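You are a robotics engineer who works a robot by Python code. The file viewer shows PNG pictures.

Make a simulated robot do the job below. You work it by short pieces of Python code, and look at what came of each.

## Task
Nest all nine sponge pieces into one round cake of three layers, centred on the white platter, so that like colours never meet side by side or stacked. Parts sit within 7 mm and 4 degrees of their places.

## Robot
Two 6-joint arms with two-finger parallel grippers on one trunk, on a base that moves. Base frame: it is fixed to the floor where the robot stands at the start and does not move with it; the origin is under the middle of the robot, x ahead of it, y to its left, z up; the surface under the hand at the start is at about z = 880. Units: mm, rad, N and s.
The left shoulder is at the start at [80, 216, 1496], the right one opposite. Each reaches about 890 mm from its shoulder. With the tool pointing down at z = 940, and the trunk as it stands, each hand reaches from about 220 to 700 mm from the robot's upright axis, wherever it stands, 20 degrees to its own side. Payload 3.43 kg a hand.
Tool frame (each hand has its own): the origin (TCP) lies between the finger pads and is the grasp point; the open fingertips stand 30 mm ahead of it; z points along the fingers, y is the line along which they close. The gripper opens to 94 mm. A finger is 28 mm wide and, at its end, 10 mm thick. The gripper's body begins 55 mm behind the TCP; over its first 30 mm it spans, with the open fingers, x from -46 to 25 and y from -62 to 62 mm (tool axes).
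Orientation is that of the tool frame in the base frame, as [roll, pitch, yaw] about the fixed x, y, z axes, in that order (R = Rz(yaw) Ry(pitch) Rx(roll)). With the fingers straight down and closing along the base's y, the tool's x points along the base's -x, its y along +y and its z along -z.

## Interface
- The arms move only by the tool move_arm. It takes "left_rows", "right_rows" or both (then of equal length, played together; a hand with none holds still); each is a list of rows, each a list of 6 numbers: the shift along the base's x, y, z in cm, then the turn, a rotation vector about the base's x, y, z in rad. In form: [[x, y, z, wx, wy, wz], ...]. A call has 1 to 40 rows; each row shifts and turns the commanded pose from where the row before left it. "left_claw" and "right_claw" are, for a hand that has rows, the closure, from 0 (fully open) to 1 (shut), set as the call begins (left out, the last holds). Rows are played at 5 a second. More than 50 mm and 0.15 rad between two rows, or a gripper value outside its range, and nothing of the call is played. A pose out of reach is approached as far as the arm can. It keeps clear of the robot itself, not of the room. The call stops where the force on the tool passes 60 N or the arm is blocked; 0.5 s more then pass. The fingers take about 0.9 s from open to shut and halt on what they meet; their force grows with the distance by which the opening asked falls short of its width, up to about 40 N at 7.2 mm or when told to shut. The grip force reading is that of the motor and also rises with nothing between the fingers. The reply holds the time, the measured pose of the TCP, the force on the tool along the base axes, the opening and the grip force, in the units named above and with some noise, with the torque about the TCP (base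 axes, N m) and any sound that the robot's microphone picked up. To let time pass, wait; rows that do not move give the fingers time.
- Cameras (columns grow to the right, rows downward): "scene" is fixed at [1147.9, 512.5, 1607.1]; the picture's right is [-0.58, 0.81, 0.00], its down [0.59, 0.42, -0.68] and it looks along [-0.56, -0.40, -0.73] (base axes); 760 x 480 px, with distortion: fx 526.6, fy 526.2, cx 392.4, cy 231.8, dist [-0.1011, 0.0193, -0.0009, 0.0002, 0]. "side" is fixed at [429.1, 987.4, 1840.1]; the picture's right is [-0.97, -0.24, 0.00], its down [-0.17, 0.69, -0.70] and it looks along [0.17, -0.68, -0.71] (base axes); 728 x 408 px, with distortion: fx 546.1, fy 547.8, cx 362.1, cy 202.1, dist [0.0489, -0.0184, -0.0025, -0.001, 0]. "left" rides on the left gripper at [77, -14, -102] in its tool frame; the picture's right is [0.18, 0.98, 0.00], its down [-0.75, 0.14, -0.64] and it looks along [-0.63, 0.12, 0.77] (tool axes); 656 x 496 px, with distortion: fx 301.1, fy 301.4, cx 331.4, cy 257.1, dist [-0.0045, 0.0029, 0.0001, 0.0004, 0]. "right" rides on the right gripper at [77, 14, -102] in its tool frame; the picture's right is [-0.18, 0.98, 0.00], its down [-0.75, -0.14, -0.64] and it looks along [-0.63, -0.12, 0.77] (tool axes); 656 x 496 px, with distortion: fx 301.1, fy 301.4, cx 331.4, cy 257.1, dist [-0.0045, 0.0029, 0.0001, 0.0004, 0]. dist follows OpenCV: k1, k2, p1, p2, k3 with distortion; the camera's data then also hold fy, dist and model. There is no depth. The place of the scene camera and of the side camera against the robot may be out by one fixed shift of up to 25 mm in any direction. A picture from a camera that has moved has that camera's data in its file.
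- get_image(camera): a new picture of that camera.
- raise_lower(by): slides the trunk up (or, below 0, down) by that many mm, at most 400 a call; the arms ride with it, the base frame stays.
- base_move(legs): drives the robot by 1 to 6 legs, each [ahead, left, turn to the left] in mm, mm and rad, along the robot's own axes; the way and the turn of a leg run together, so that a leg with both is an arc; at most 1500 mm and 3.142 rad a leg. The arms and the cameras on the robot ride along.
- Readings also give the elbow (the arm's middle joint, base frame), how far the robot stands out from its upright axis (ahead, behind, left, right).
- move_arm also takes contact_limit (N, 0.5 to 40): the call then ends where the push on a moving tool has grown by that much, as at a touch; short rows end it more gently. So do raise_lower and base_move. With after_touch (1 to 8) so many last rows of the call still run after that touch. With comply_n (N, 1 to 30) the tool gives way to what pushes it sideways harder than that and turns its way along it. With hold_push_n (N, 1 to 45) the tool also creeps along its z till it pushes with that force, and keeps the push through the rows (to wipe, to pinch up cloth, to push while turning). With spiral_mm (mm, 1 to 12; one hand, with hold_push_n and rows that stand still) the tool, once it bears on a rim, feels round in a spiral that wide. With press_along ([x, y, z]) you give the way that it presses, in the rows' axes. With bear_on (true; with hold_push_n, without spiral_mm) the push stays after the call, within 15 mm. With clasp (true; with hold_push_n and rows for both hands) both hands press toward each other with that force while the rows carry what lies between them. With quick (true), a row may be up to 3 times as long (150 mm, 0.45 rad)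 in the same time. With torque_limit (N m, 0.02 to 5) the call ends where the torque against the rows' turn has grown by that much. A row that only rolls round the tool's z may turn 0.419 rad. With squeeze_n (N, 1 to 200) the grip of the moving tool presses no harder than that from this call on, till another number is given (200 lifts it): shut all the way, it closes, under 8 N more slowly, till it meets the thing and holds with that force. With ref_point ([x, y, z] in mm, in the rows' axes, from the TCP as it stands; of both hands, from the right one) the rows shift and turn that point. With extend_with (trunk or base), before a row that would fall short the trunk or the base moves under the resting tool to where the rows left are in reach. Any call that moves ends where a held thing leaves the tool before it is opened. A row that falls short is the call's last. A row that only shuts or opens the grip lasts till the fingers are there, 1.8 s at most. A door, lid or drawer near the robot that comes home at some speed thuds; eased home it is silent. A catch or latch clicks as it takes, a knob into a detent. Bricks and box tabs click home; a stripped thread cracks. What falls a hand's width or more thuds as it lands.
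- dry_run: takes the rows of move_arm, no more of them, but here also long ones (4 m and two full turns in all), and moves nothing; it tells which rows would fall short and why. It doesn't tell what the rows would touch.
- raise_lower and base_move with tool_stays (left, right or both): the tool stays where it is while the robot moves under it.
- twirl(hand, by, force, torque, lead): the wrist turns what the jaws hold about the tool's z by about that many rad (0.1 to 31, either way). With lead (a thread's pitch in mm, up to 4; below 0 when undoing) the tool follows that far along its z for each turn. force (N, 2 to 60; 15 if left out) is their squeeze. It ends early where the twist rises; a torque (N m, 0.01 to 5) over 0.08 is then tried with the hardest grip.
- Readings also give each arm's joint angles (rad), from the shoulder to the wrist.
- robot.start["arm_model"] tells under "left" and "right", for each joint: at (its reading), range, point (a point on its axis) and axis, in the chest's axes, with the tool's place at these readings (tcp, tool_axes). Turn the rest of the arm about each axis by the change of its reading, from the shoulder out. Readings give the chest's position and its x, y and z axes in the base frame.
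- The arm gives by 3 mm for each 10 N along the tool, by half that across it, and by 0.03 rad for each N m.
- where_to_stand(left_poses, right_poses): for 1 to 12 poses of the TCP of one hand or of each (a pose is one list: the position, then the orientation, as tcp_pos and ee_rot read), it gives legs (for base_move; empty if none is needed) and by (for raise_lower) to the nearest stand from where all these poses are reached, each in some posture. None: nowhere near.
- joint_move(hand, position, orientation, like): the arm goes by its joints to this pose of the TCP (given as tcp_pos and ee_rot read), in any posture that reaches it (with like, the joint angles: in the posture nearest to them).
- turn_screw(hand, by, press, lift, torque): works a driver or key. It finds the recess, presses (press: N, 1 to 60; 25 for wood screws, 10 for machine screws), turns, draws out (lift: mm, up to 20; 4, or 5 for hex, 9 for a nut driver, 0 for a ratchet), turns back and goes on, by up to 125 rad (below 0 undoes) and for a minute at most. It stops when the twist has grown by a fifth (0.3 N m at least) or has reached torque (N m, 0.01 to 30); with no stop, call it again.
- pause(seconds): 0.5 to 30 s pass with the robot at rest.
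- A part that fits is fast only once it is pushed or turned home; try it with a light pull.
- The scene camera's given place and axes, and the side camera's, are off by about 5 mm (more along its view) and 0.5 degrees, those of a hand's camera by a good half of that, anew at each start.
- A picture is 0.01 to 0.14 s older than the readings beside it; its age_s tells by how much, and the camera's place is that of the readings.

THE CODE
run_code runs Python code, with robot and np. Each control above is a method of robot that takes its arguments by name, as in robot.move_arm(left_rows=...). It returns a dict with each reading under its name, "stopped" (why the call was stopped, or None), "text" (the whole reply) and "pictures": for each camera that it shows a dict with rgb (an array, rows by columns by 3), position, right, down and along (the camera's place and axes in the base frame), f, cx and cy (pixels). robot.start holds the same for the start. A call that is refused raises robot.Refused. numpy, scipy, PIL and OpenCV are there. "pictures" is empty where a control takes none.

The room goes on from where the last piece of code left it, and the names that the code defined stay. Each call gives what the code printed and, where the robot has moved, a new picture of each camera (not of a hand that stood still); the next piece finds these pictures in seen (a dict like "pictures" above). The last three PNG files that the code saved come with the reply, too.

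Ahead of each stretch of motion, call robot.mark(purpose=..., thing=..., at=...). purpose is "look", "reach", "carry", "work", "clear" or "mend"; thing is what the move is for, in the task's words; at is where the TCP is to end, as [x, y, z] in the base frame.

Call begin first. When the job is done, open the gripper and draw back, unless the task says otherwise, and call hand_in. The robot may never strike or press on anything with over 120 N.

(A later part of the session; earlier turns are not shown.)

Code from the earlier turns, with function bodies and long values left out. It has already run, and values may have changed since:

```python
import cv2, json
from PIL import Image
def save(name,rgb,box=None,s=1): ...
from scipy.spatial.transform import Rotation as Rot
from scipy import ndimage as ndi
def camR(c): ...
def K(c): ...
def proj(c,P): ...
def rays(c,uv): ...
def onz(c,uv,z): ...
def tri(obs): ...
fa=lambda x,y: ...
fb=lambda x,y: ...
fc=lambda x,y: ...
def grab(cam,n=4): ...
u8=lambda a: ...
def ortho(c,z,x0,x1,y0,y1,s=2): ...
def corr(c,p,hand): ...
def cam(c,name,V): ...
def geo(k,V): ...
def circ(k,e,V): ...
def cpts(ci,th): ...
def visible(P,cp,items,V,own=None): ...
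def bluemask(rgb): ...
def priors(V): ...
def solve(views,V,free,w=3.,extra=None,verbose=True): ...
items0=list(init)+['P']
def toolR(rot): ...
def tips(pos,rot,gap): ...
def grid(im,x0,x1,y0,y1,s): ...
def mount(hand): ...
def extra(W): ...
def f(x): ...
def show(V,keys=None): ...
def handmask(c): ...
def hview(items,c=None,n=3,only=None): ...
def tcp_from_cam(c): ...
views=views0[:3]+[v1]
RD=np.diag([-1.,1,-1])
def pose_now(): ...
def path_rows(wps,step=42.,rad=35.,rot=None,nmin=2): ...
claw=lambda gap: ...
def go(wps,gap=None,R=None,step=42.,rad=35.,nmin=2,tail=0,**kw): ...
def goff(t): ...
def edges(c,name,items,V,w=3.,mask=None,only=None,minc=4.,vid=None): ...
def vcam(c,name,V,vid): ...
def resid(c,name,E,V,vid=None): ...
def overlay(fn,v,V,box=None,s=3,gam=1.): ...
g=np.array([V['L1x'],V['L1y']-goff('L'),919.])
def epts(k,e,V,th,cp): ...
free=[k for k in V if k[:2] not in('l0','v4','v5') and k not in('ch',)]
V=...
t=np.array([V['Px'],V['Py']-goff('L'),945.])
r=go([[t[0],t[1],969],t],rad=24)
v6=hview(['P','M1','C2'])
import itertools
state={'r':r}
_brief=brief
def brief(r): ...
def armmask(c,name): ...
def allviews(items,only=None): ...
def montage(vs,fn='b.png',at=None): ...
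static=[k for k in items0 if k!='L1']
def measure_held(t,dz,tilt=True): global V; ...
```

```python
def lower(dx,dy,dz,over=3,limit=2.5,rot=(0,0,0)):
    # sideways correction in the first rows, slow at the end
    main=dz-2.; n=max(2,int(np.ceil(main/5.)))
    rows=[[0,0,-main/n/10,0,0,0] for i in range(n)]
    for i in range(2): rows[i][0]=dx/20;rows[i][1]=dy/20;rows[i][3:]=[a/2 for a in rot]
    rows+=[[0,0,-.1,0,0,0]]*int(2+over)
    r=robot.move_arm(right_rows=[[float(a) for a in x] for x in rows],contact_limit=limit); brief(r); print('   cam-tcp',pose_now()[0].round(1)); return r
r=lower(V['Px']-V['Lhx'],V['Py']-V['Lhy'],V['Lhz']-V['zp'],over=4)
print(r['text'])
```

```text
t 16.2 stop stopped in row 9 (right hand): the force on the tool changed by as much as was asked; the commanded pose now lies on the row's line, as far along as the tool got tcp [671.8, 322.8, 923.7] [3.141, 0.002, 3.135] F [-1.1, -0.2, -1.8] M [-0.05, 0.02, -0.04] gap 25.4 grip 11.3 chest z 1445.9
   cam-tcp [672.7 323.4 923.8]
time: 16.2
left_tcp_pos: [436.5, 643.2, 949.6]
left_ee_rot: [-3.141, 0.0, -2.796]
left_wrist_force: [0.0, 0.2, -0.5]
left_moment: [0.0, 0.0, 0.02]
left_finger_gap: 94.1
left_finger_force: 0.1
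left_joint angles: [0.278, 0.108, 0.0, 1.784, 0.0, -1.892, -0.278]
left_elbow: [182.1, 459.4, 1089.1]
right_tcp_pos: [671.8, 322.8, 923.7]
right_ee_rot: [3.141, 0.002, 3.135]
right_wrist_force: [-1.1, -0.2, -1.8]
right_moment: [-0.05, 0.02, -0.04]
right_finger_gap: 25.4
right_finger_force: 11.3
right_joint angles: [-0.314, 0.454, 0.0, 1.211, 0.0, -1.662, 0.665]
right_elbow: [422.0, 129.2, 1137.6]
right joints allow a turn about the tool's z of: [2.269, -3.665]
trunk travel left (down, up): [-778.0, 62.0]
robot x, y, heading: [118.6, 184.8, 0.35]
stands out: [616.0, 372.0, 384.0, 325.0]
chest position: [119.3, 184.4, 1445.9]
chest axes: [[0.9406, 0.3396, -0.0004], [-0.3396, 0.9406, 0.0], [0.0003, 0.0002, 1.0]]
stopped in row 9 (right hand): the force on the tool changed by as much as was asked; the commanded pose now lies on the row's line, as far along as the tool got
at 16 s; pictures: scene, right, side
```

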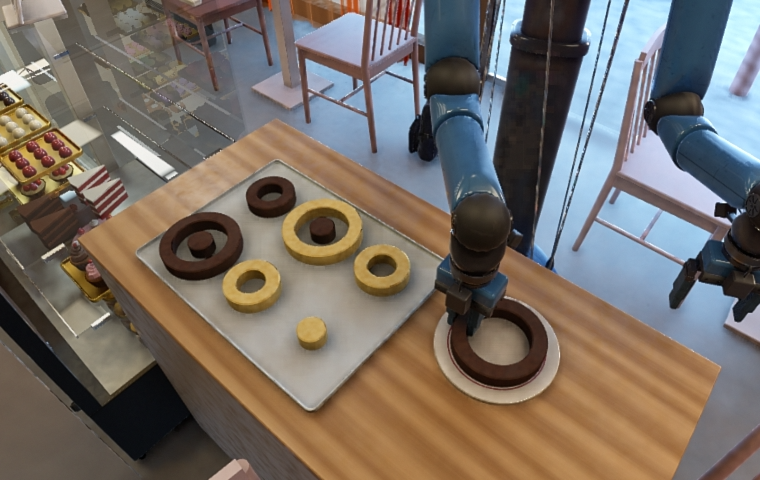

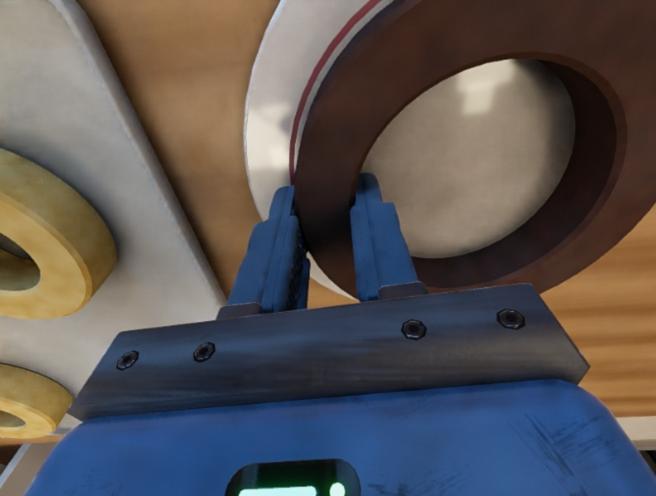

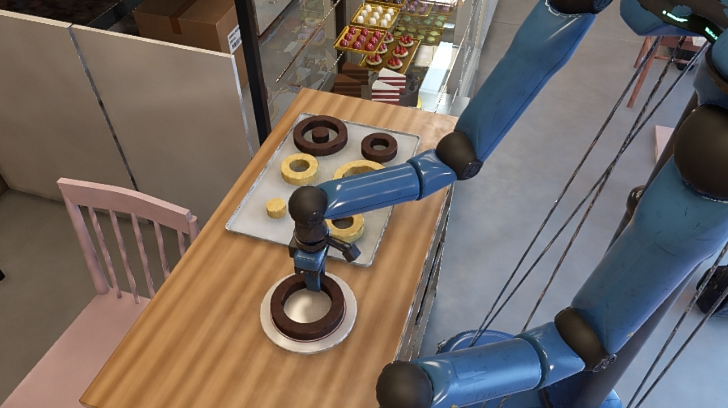

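```python
def release(gap,thing,up_to):
    p,_=pose_now()
    robot.mark(purpose='clear',thing=thing,at=[p[0],p[1],up_to])
    r=robot.move_arm(right_rows=[[0]*6],right_claw=claw(gap)); brief(r); return r
def fit_items(keys,fields='xy',ws=(4,2.5,2),pics=True,at=None):
    global V
    vs=allviews(static); fr=[k+a for k in keys for a in fields]+[f"{vs[0]['id']}_{i}" for i in range(6)]
    for w in ws: V=solve(vs,V,fr,w,verbose=(w==ws[-1]))
    print({k:[round(float(V[k+a]),1) for a in fields] for k in keys},'view shift',[round(float(V[f"{vs[0]['id']}_{i}"]),1) for i in range(3)])
    if pics: montage(vs,at=at); overlay('a.png',vs[0],V,(0,0,656,330),2.2,.8)
    return vs
def true_tcp(v):
    c=corr(v['c'],np.array([V[f"{v['id']}_{i}"] for i in range(6)]),False); return tcp_from_cam(c)
r=release(40,'large brown sponge ring (bottom layer)',970)
V.update(L1px=V['Px'],L1py=V['Py']); static.append('L1p')
vs=fit_items(['L1p'],pics=False)
if r['right_finger_gap']>36:
    p,_=pose_now(); g=np.array([V['M1x'],V['M1y']-goff('M'),952.])
    robot.mark(purpose='reach',thing='yellow middle sponge ring (bottom layer)',at=[g[0],g[1],928])
    r=go([[p[0],p[1],975],[g[0],g[1],975],g],R=RD,rad=22)
    vs=fit_items(['L1p','M1']); print(true_tcp(vs[0])[0])
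```

```text
t 17.5 stop None tcp [672.7, 323.2, 923.5] [3.141, 0.002, 3.135] F [1.0, 0.3, 0.0] M [0.01, 0.0, -0.03] gap 40.6 grip 0.1 chest z 1445.9
right 98 0.13 | scene 1165 0.15 | side 514 0.16 | 
{'L1p': [672.2, 387.1]} view shift [-0.4, 0.6, -0.5]
t 19.7 stop None tcp [662.2, 116.9, 951.8] [3.141, 0.002, 3.137] F [-0.3, 0.5, 0.3] M [-0.01, 0.04, 0.02] gap 40.6 grip 0.2 chest z 1445.9
   cam-tcp [660.7 117.7 950.7] aim [660.8 116.7 952. ] rot err [ 0.0009 -0.0006 -0.0053]
right 301 0.15 | scene 1105 0.14 | side 639 0.17 | 
{'L1p': [672.2, 387.2], 'M1': [660.8, 151.6]} view shift [0.3, 0.2, -0.1]
[660.98135336 118.00820947 950.61793663]
at 20 s; pictures: scene, right, side, t.png, b.png, a.png
```

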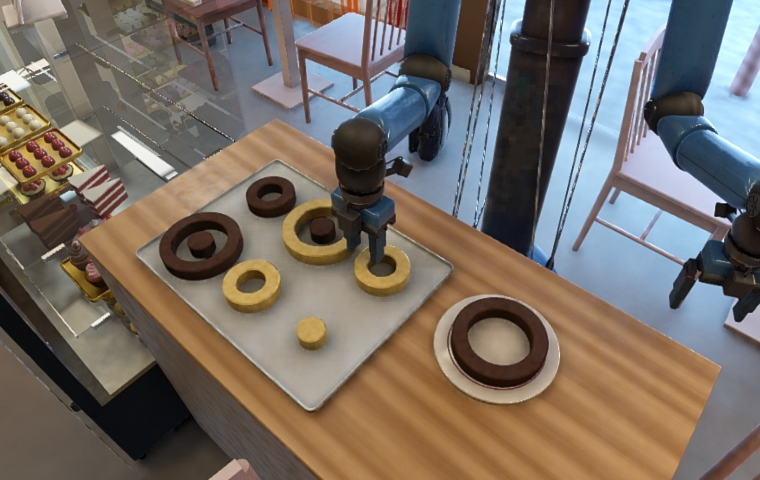

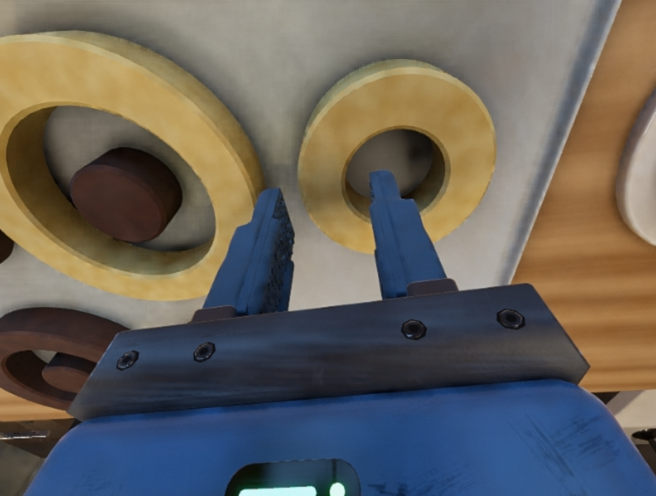

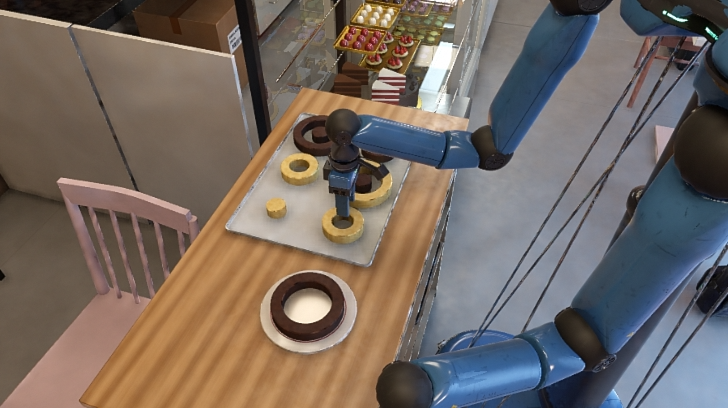

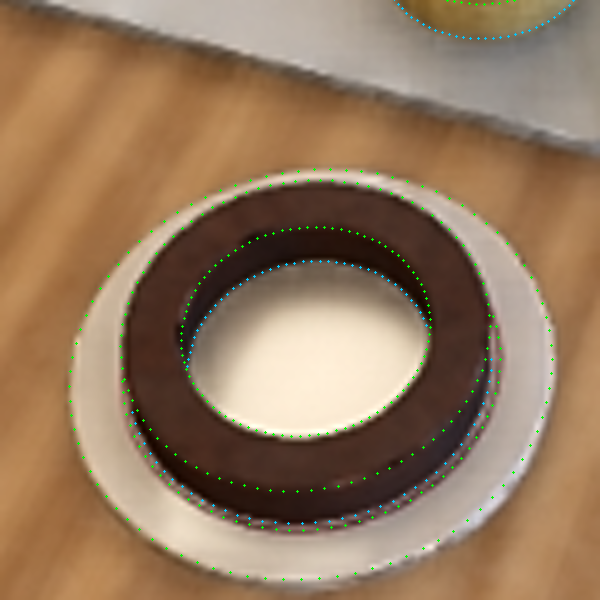

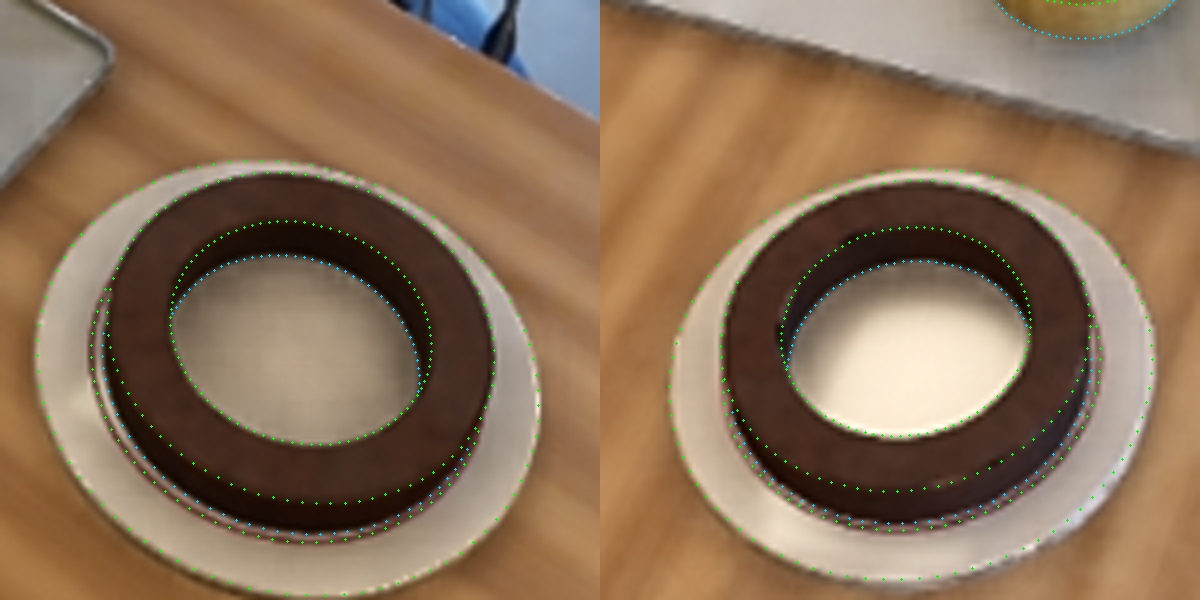

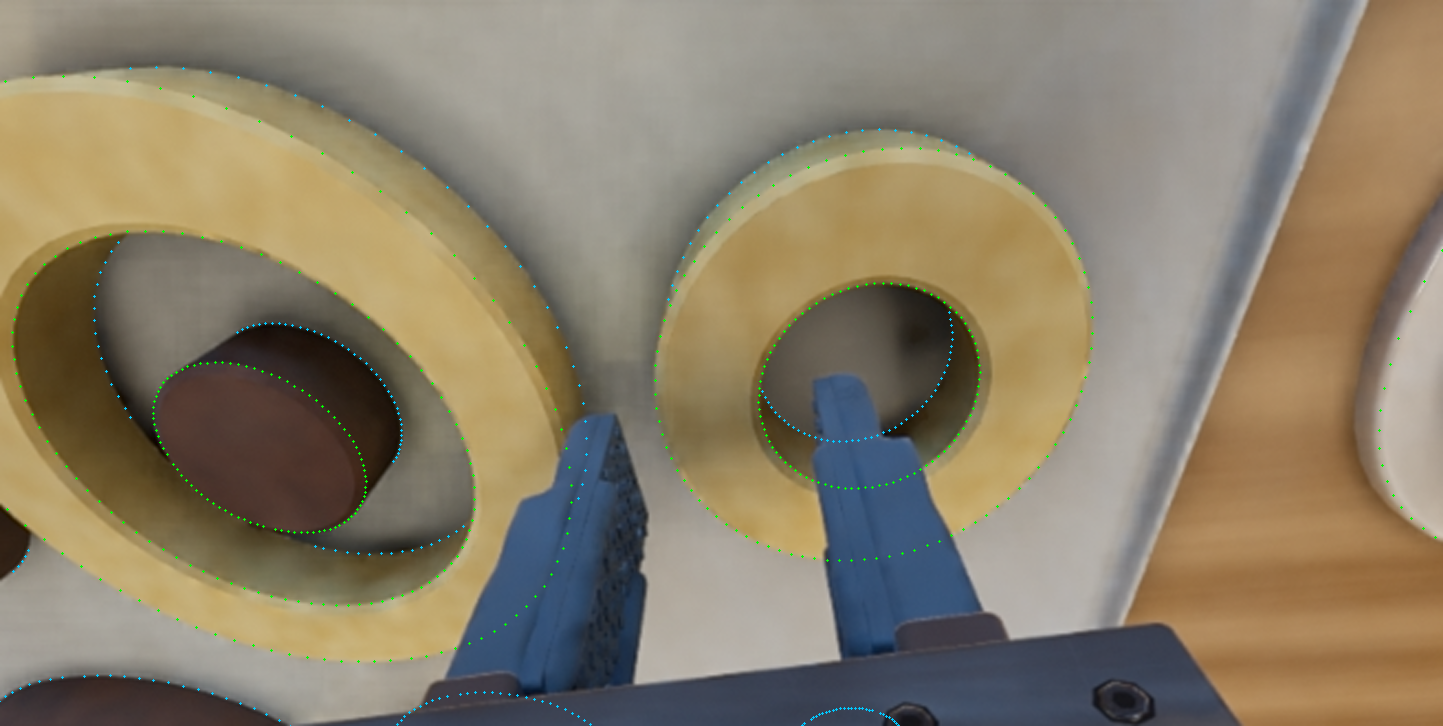

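```python
def montage(vs,fn='b.png',at=None):
    ims=[]
    for v in vs[1:]:
        u=proj(cam(v['c'],v['name'],V),at if at is not None else [V['Px'],V['Py'],930])[0].astype(int); hw=75 if v['name']=='scene' else 60
        H,W=v['c']['rgb'].shape[:2]; u[1]=min(u[1],H-hw)
        overlay('/tmp/t.bmp',v,V,(u[0]-hw,u[1]-hw,u[0]+hw,u[1]+hw),300/hw); ims.append(np.array(Image.open('/tmp/t.bmp')))
    Image.fromarray(np.hstack(ims)).save(fn)
held={}
def grasp(k,vs,depth,force):
    t=k[0]; pt=true_tcp(vs[0])[0]; p,_=pose_now()
    g=np.array([V[k+'x'],V[k+'y']-goff(t),V['zt']+V['h']-depth+29.8])
    r=go([p+g-pt],step=16)
    if r['stopped'] or r['right_wrist_force'][2]>3: return False
    r=robot.move_arm(right_rows=[[0]*6],right_claw=1,squeeze_n=force); brief(r)
    p=(pose_now()[0]+r['right_tcp_pos'])/2; held['dz']=p[2]-V['zt']; held['t']=t
    w={'L':26,'M':28,'C':47}[t]
    if abs(r['right_finger_gap']-w)>4: return False
    static.remove(k); return True
def carry(xy,zb_hover,zb_travel,thing,zb_end):
    t,dz=held['t'],held['dz']; p,_=pose_now(); q=np.array([xy[0],xy[1]-goff(t),zb_hover+dz])
    robot.mark(purpose='carry',thing=thing,at=[q[0],q[1],zb_end+dz])
    z1=V['zt']+V['h']+24+dz; z2=max(zb_travel+dz,z1)
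    wps=[[p[0],p[1],z1]]
    d=q[:2]-p[:2]; L=np.linalg.norm(d); back=V['Lo']+V[t+'o']+5
    if z2>z1+3 and L>back+40: wps.append([*(q[:2]-d/L*back),z2])
    elif z2>z1: wps=[[p[0],p[1],z2]]
    wps+=[[q[0],q[1],z2],q]
    return go(wps,rad=18,step=36)
if grasp('M1',vs,10,11):
    top=V['zp']+V['h']
    r=carry([V['L1px'],V['L1py']],top+10,top+24,'yellow middle sponge ring (bottom layer)',V['zp']+11)
    vs=measure_held('M',held['dz']); print(V['L1px'],V['L1py'],top)
```

```text
t 20.7 stop None tcp [660.2, 114.6, 930.0] [3.14, 0.0, -3.137] F [1.0, -0.3, 0.6] M [0.01, -0.01, 0.0] gap 40.6 grip 0.0 chest z 1445.9
   cam-tcp [661.1 115.6 927.7] aim [660.5 116.4 927.9] rot err [ 0.0028 -0.0024  0.0038]
t 22.1 stop None tcp [660.0, 114.2, 930.1] [-3.142, 0.0, -3.138] F [0.3, -0.4, 1.0] M [-0.05, -0.02, 0.02] gap 27.3 grip 7.3 chest z 1445.9
t 24.8 stop None tcp [671.7, 352.6, 974.4] [-3.142, 0.0, -3.138] F [-0.3, 0.3, -0.7] M [-0.05, 0.0, 0.06] gap 27.3 grip 7.0 chest z 1445.9
   cam-tcp [671.7 352.5 973.9] aim [672.2 352.3 971.7] rot err [-0.0004 -0.0001  0.0035]
hand cam only [672.3, 388.2, 925.2, -1.1, 0.2] view shift [-0.2, 0.7, -0.4]
right 155 0.26 | scene 1075 0.15 | side 452 0.17 | 
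all cams      [672.5, 388.6, 924.5, -0.7, -0.1] by arm [671.5 387.5 924.4]
672.1687525365465 387.23483060745 912.2369856428625
at 25 s; pictures: scene, right, side, a.png, b.png
```

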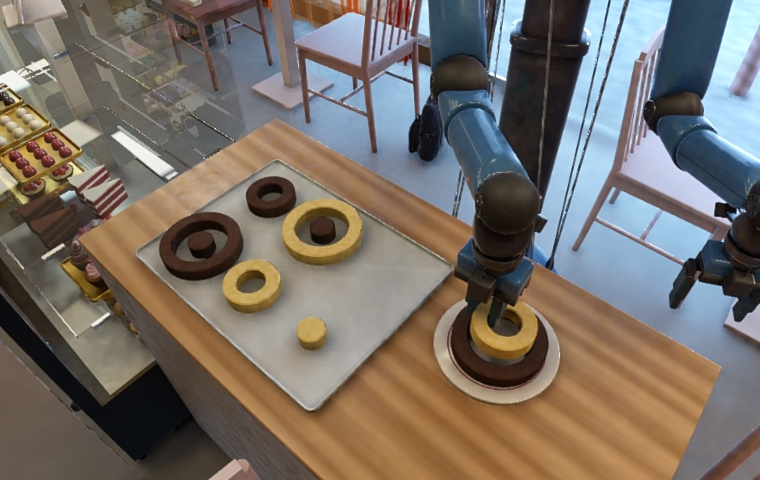

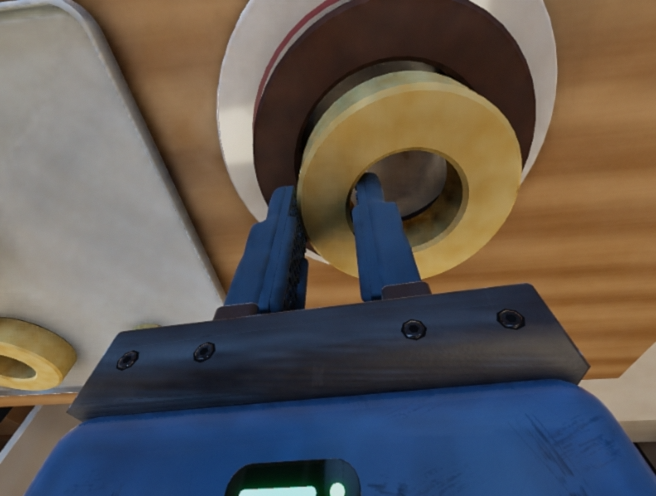

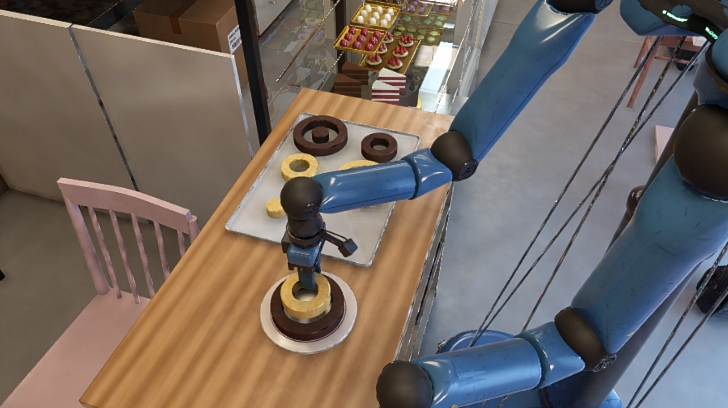

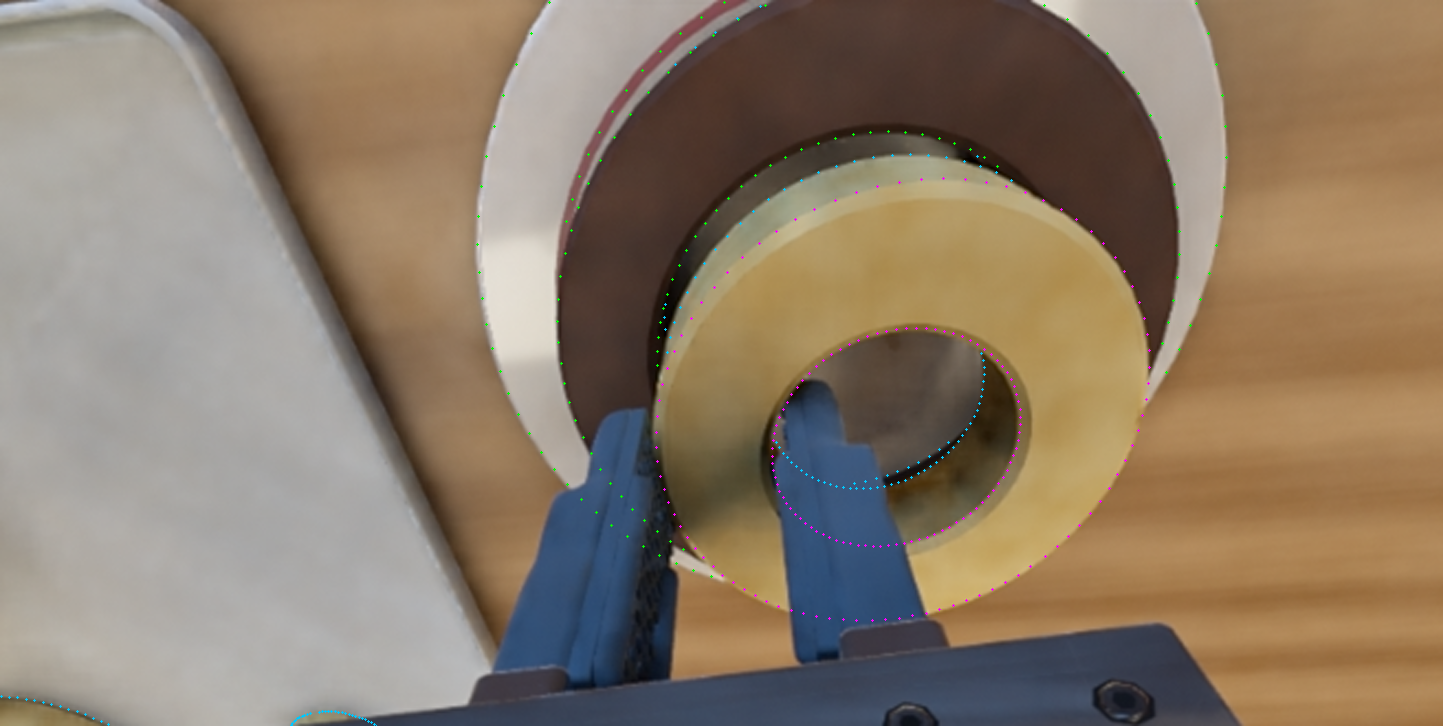

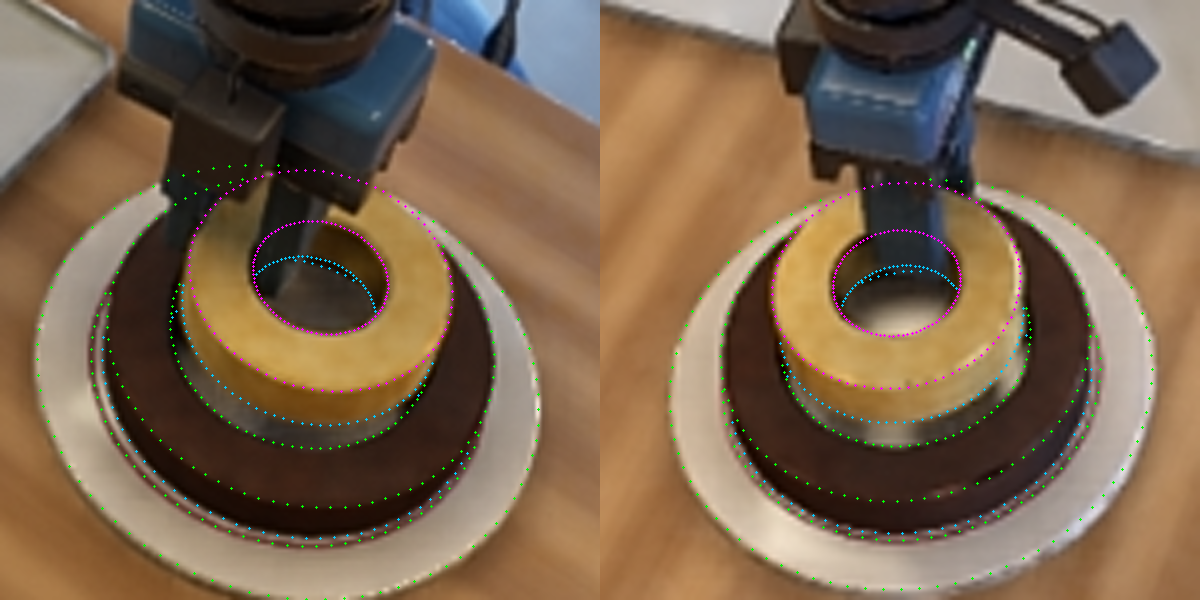

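```python
def insert(t,vs,xy,top,clear=1.2):
    pt=true_tcp(vs[0])[0]; dz=pt[2]-(top+29.8+clear)
    print('insert',round(xy[0]-V[t+'hx'],1),round(xy[1]-V[t+'hy'],1),round(dz,1))
    return lower(xy[0]-V[t+'hx'],xy[1]-V[t+'hy'],dz,over=0,limit=3)
r=insert('M',vs,[V['L1px'],V['L1py']-.3],top)
vs=measure_held('M',held['dz']); print(true_tcp(vs[0])[0])
```

```text
insert -0.3 -1.6 30.2
t 26.8 stop stopped in row 8 (right hand): the force on the tool changed by as much as was asked; the commanded pose now lies on the row's line, as far along as the tool got tcp [672.2, 351.0, 947.6] [-3.142, 0.0, -3.138] F [1.4, 0.5, -1.1] M [0.01, 0.0, 0.0] gap 27.3 grip 7.3 chest z 1445.9
   cam-tcp [671.1 351.7 945.8]
hand cam only [671.8, 386.4, 896.9, 0.3, 0.2] view shift [-0.1, -0.0, -0.6]
right 191 0.16 | scene 1048 0.15 | side 508 0.17 | 
all cams      [672.2, 386.7, 896.5, -0.7, 0.2] by arm [671.  386.6 896.3]
[670.93685677 351.8410116  945.06264534]
at 27 s; pictures: scene, right, side, a.png, b.png
```

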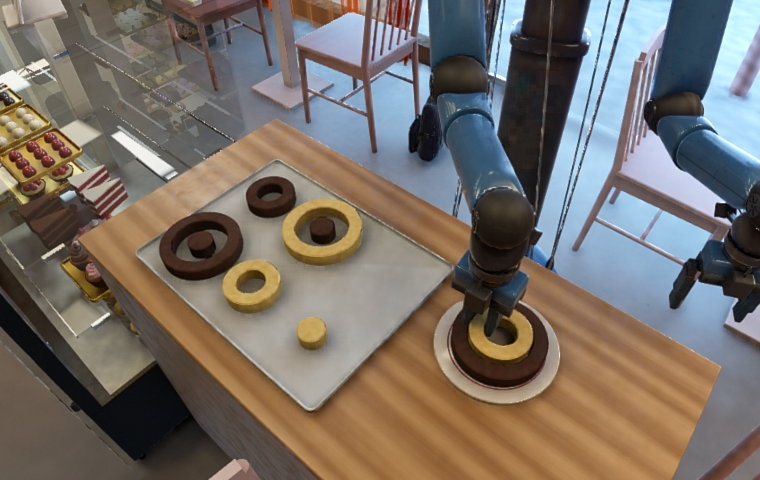

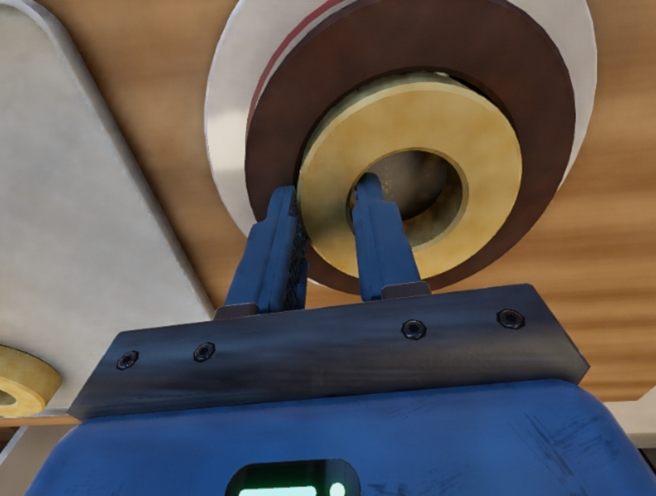

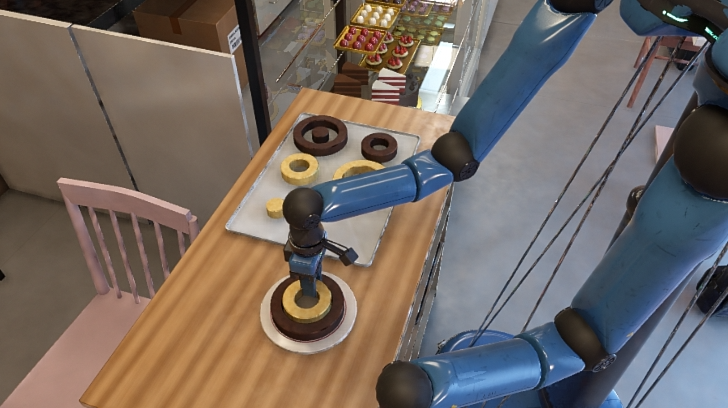

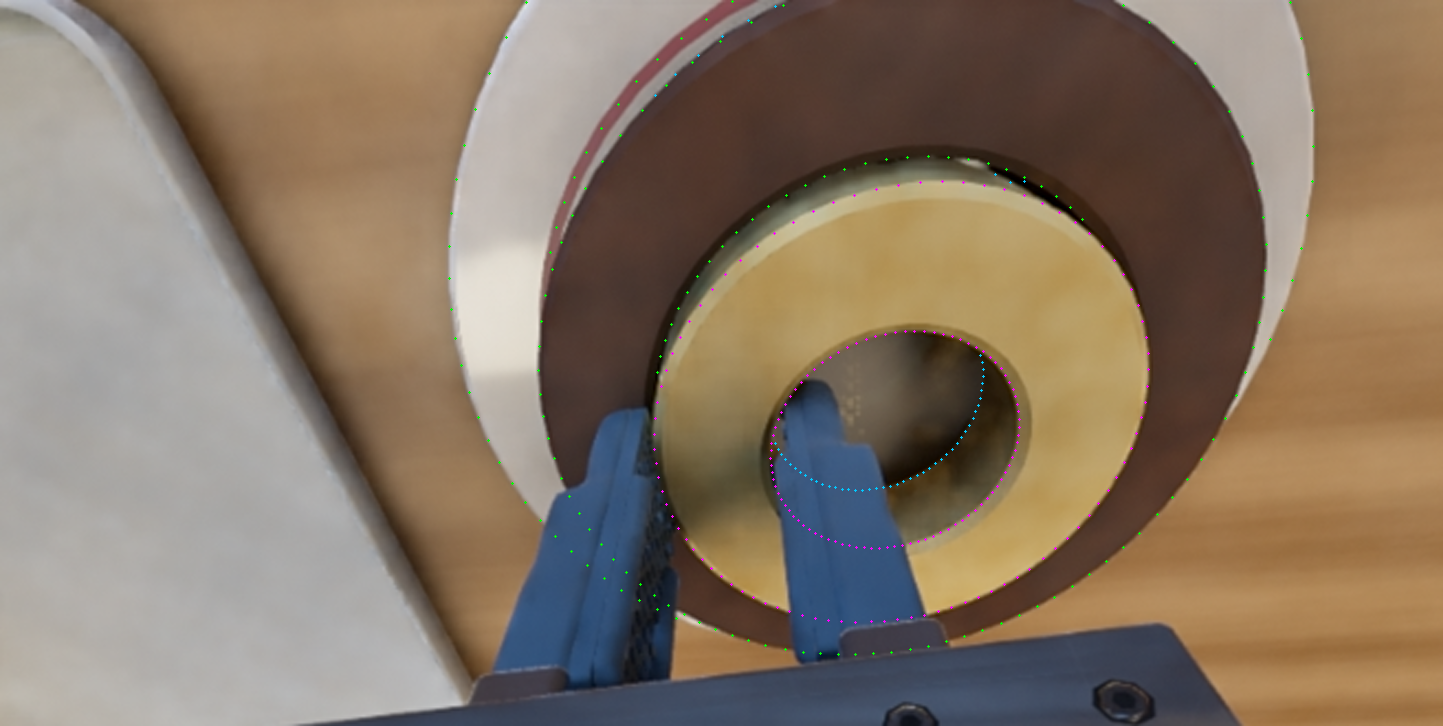

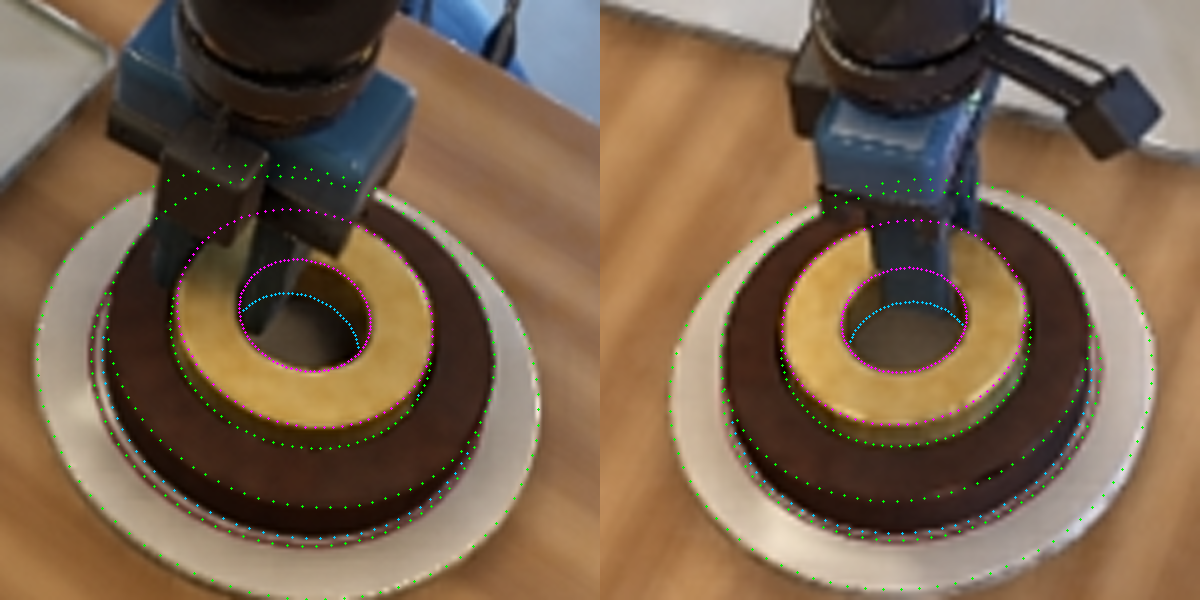

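```python
def add_placed(k,xy):
    V.update({k+'x':xy[0],k+'y':xy[1],k+'z':V['zp']+(int(k[1])-1)*V['h']}); static.append(k)
def reach(k,gap,thing,ztravel,zend):
    p,_=pose_now(); g=np.array([V[k+'x'],V[k+'y']-goff(k[0]),956.])
    robot.mark(purpose='reach',thing=thing,at=[g[0],g[1],zend])
    d=g[:2]-p[:2]; L=np.linalg.norm(d); wps=[[p[0],p[1],ztravel]]
    if ztravel>978: wps.append([*(p[:2]+d/L*min(125,L*.55)),ztravel])
    return go(wps+[[g[0],g[1],975],g],gap=gap,rad=20)
r=release(40,'yellow middle sponge ring (bottom layer)',975)
add_placed('M1p',[V['Mhx'],V['Mhy']])
vs=fit_items(['M1p'],'xyz',ws=(5,3,2)); 
overlay('c.png',vs[0],V,(0,0,656,330),2.2,.8)
if r['right_finger_gap']>36 and abs(V['M1pz']-V['zp'])<2:
    r=reach('C1',60,'brown sponge disc (bottom layer)',975,929)
    vs=fit_items(['L1p','M1p','C1']); print(true_tcp(vs[0])[0])
```

```text
t 27.6 stop None tcp [672.1, 351.2, 947.6] [-3.142, 0.0, -3.137] F [-0.4, 0.1, 1.1] M [-0.01, -0.01, -0.01] gap 40.1 grip 0.1 chest z 1445.9
right 189 0.31 | scene 1082 0.17 | side 535 0.18 | 
{'M1p': [671.9, 386.7, 884.1]} view shift [-0.2, 0.3, -0.5]
t 30.5 stop None tcp [649.0, 5.4, 956.8] [-3.142, 0.0, -3.137] F [-0.2, -0.2, 0.1] M [0.01, -0.01, -0.02] gap 60.2 grip 0.1 chest z 1445.9
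   cam-tcp [648.1   4.6 954. ] aim [649.3   5.  956. ] rot err [-0.0006  0.0007  0.0054]
right 221 0.13 | scene 1081 0.15 | side 876 0.19 | 
{'L1p': [672.2, 386.6], 'M1p': [672.0, 386.6], 'C1': [649.2, 4.9]} view shift [0.3, 0.1, 0.9]
[648.47031329   4.66316925 954.95906333]
at 30 s; pictures: scene, right, side, c.png, b.png, a.png
```

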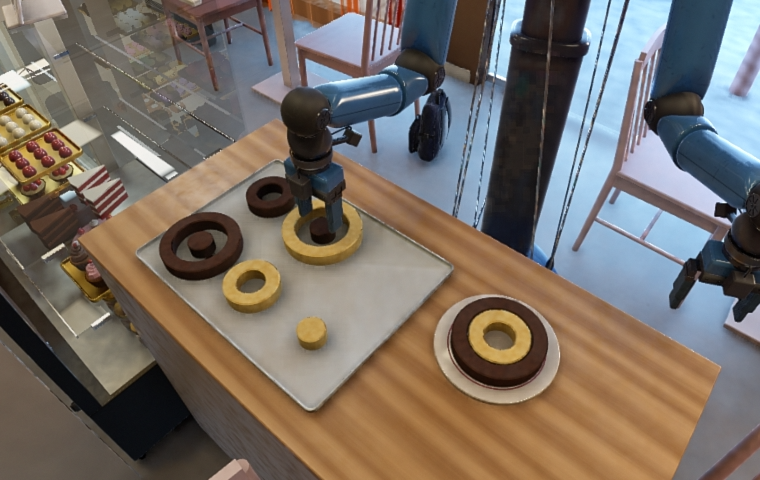

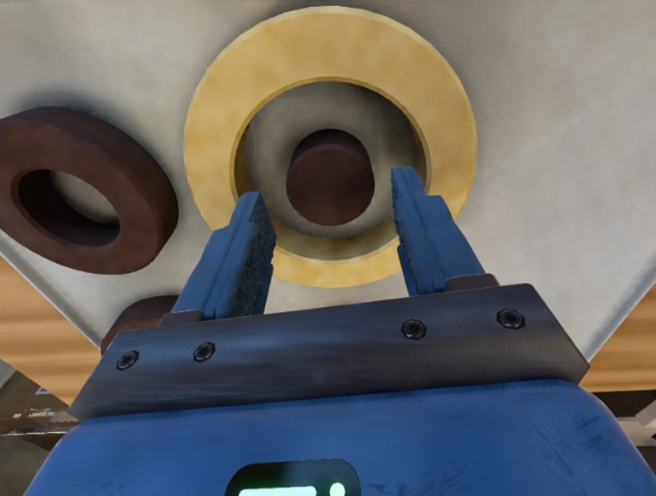

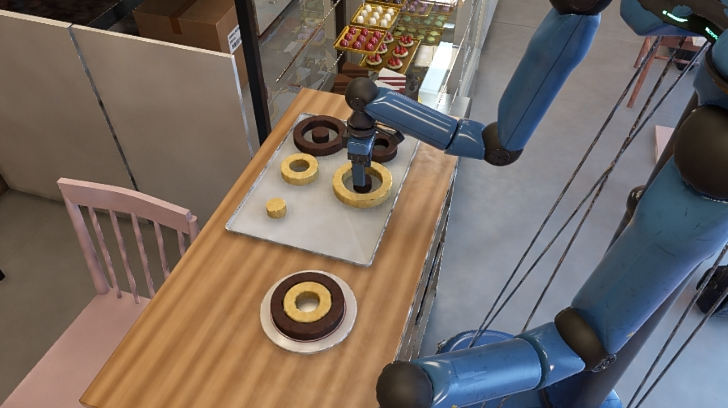

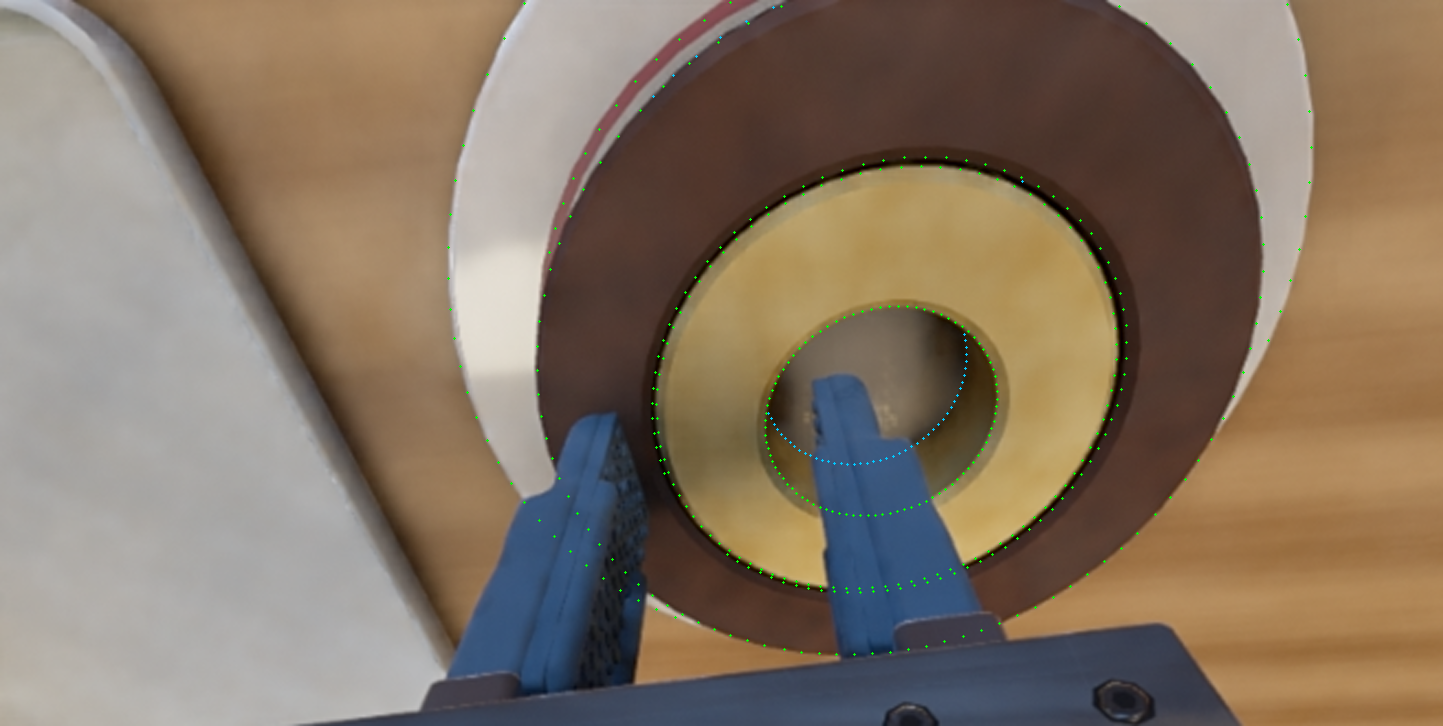

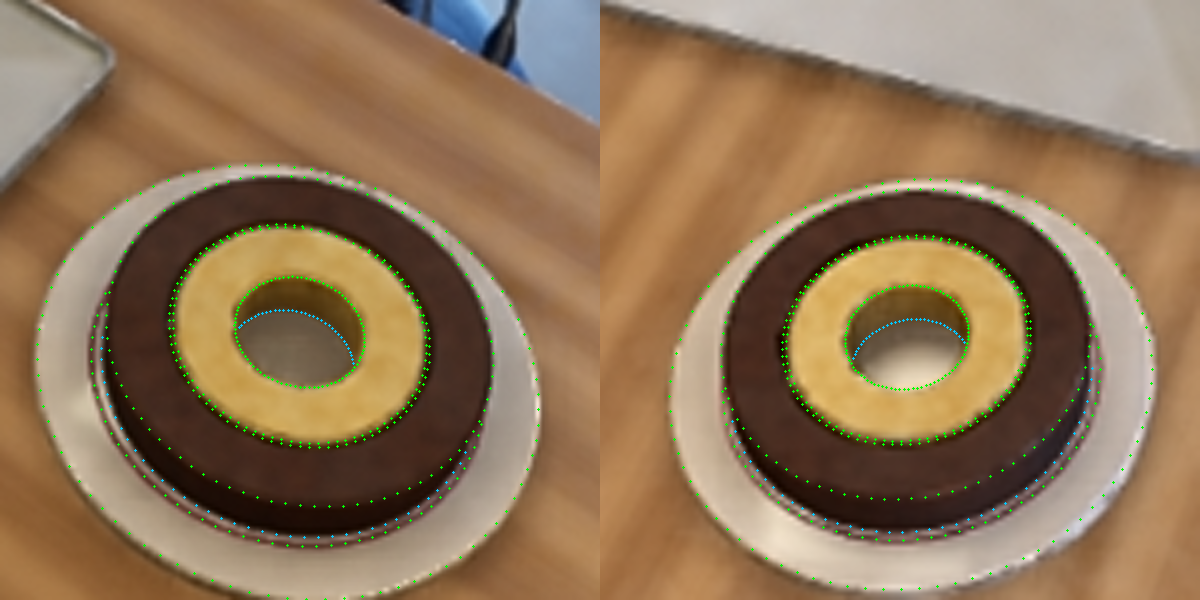

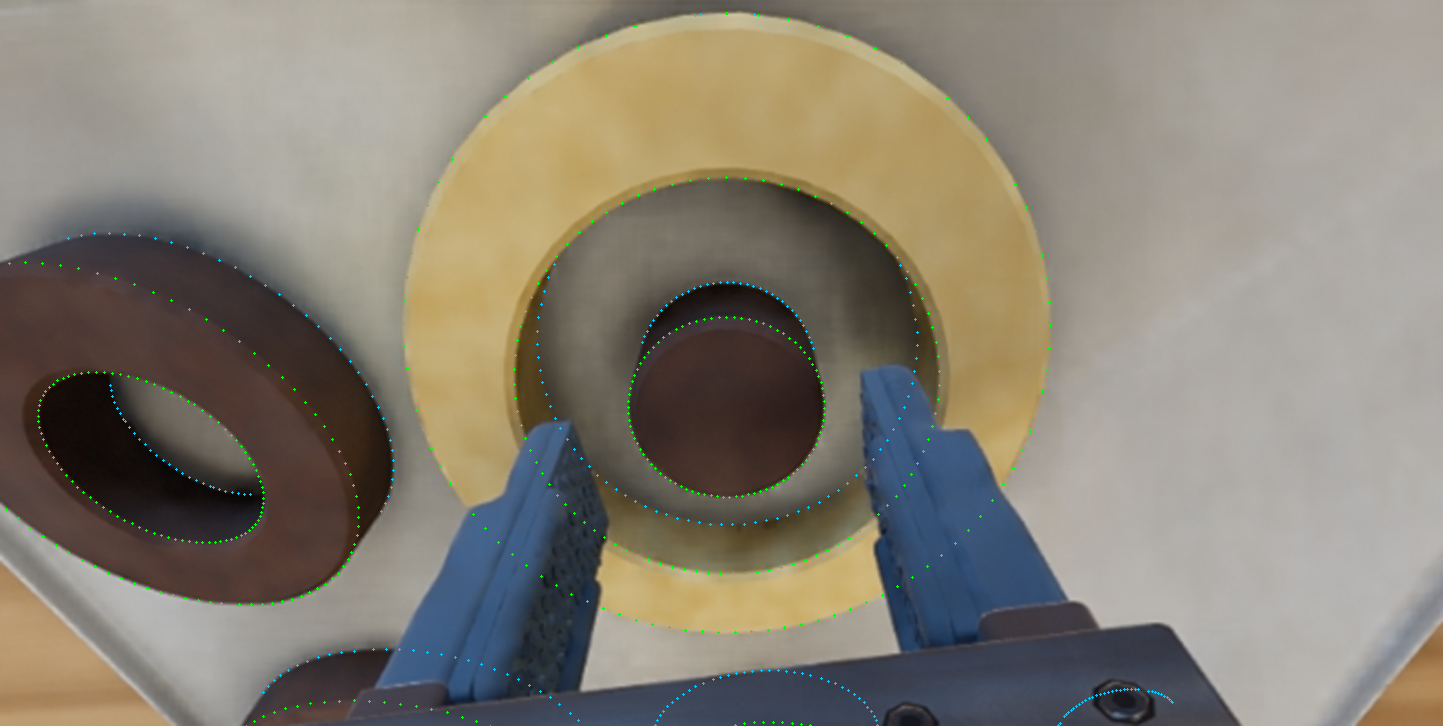

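```python
V['M1pz']=V['zp']
if grasp('C1',vs,9,10):
    top=V['zp']+V['h']
    r=carry([V['M1px'],V['M1py']],top+9,top+22,'brown sponge disc (bottom layer)',V['zp']+12)
    vs=measure_held('C',held['dz']); print(V['M1px'],V['M1py'],top)
```

```text
t 31.7 stop None tcp [650.4, 4.9, 930.4] [-3.142, 0.0, -3.138] F [0.4, 0.2, -0.1] M [0.01, 0.02, -0.01] gap 60.2 grip 0.1 chest z 1445.9
   cam-tcp [649.4   5.  928.8] aim [648.9   4.8 927.7] rot err [-0.0025  0.0007  0.0047]
t 33.0 stop None tcp [650.4, 4.8, 930.9] [-3.142, -0.002, -3.138] F [0.3, 0.5, 2.0] M [0.02, 0.0, -0.01] gap 46.7 grip 6.0 chest z 1447.0
t 36.5 stop None tcp [673.8, 385.7, 971.7] [-3.141, -0.001, -3.138] F [0.1, -0.7, 0.2] M [0.03, -0.02, 0.0] gap 46.7 grip 6.4 chest z 1447.0
   cam-tcp [673.4 386.2 970.2] aim [672.  386.6 971.5] rot err [0.001  0.0024 0.0044]
hand cam only [674.9, 387.0, 920.5, -0.2, 0.0] view shift [0.5, 0.4, 0.6]
right 163 0.26 | scene 1034 0.16 | side 484 0.18 | 
all cams      [674.1, 386.7, 921.0, 0.3, 0.1] by arm [673.3 386.3 920. ]
672.0104886207722 386.6017909671646 912.2369856428625
at 36 s; pictures: scene, right, side, a.png, b.png
```

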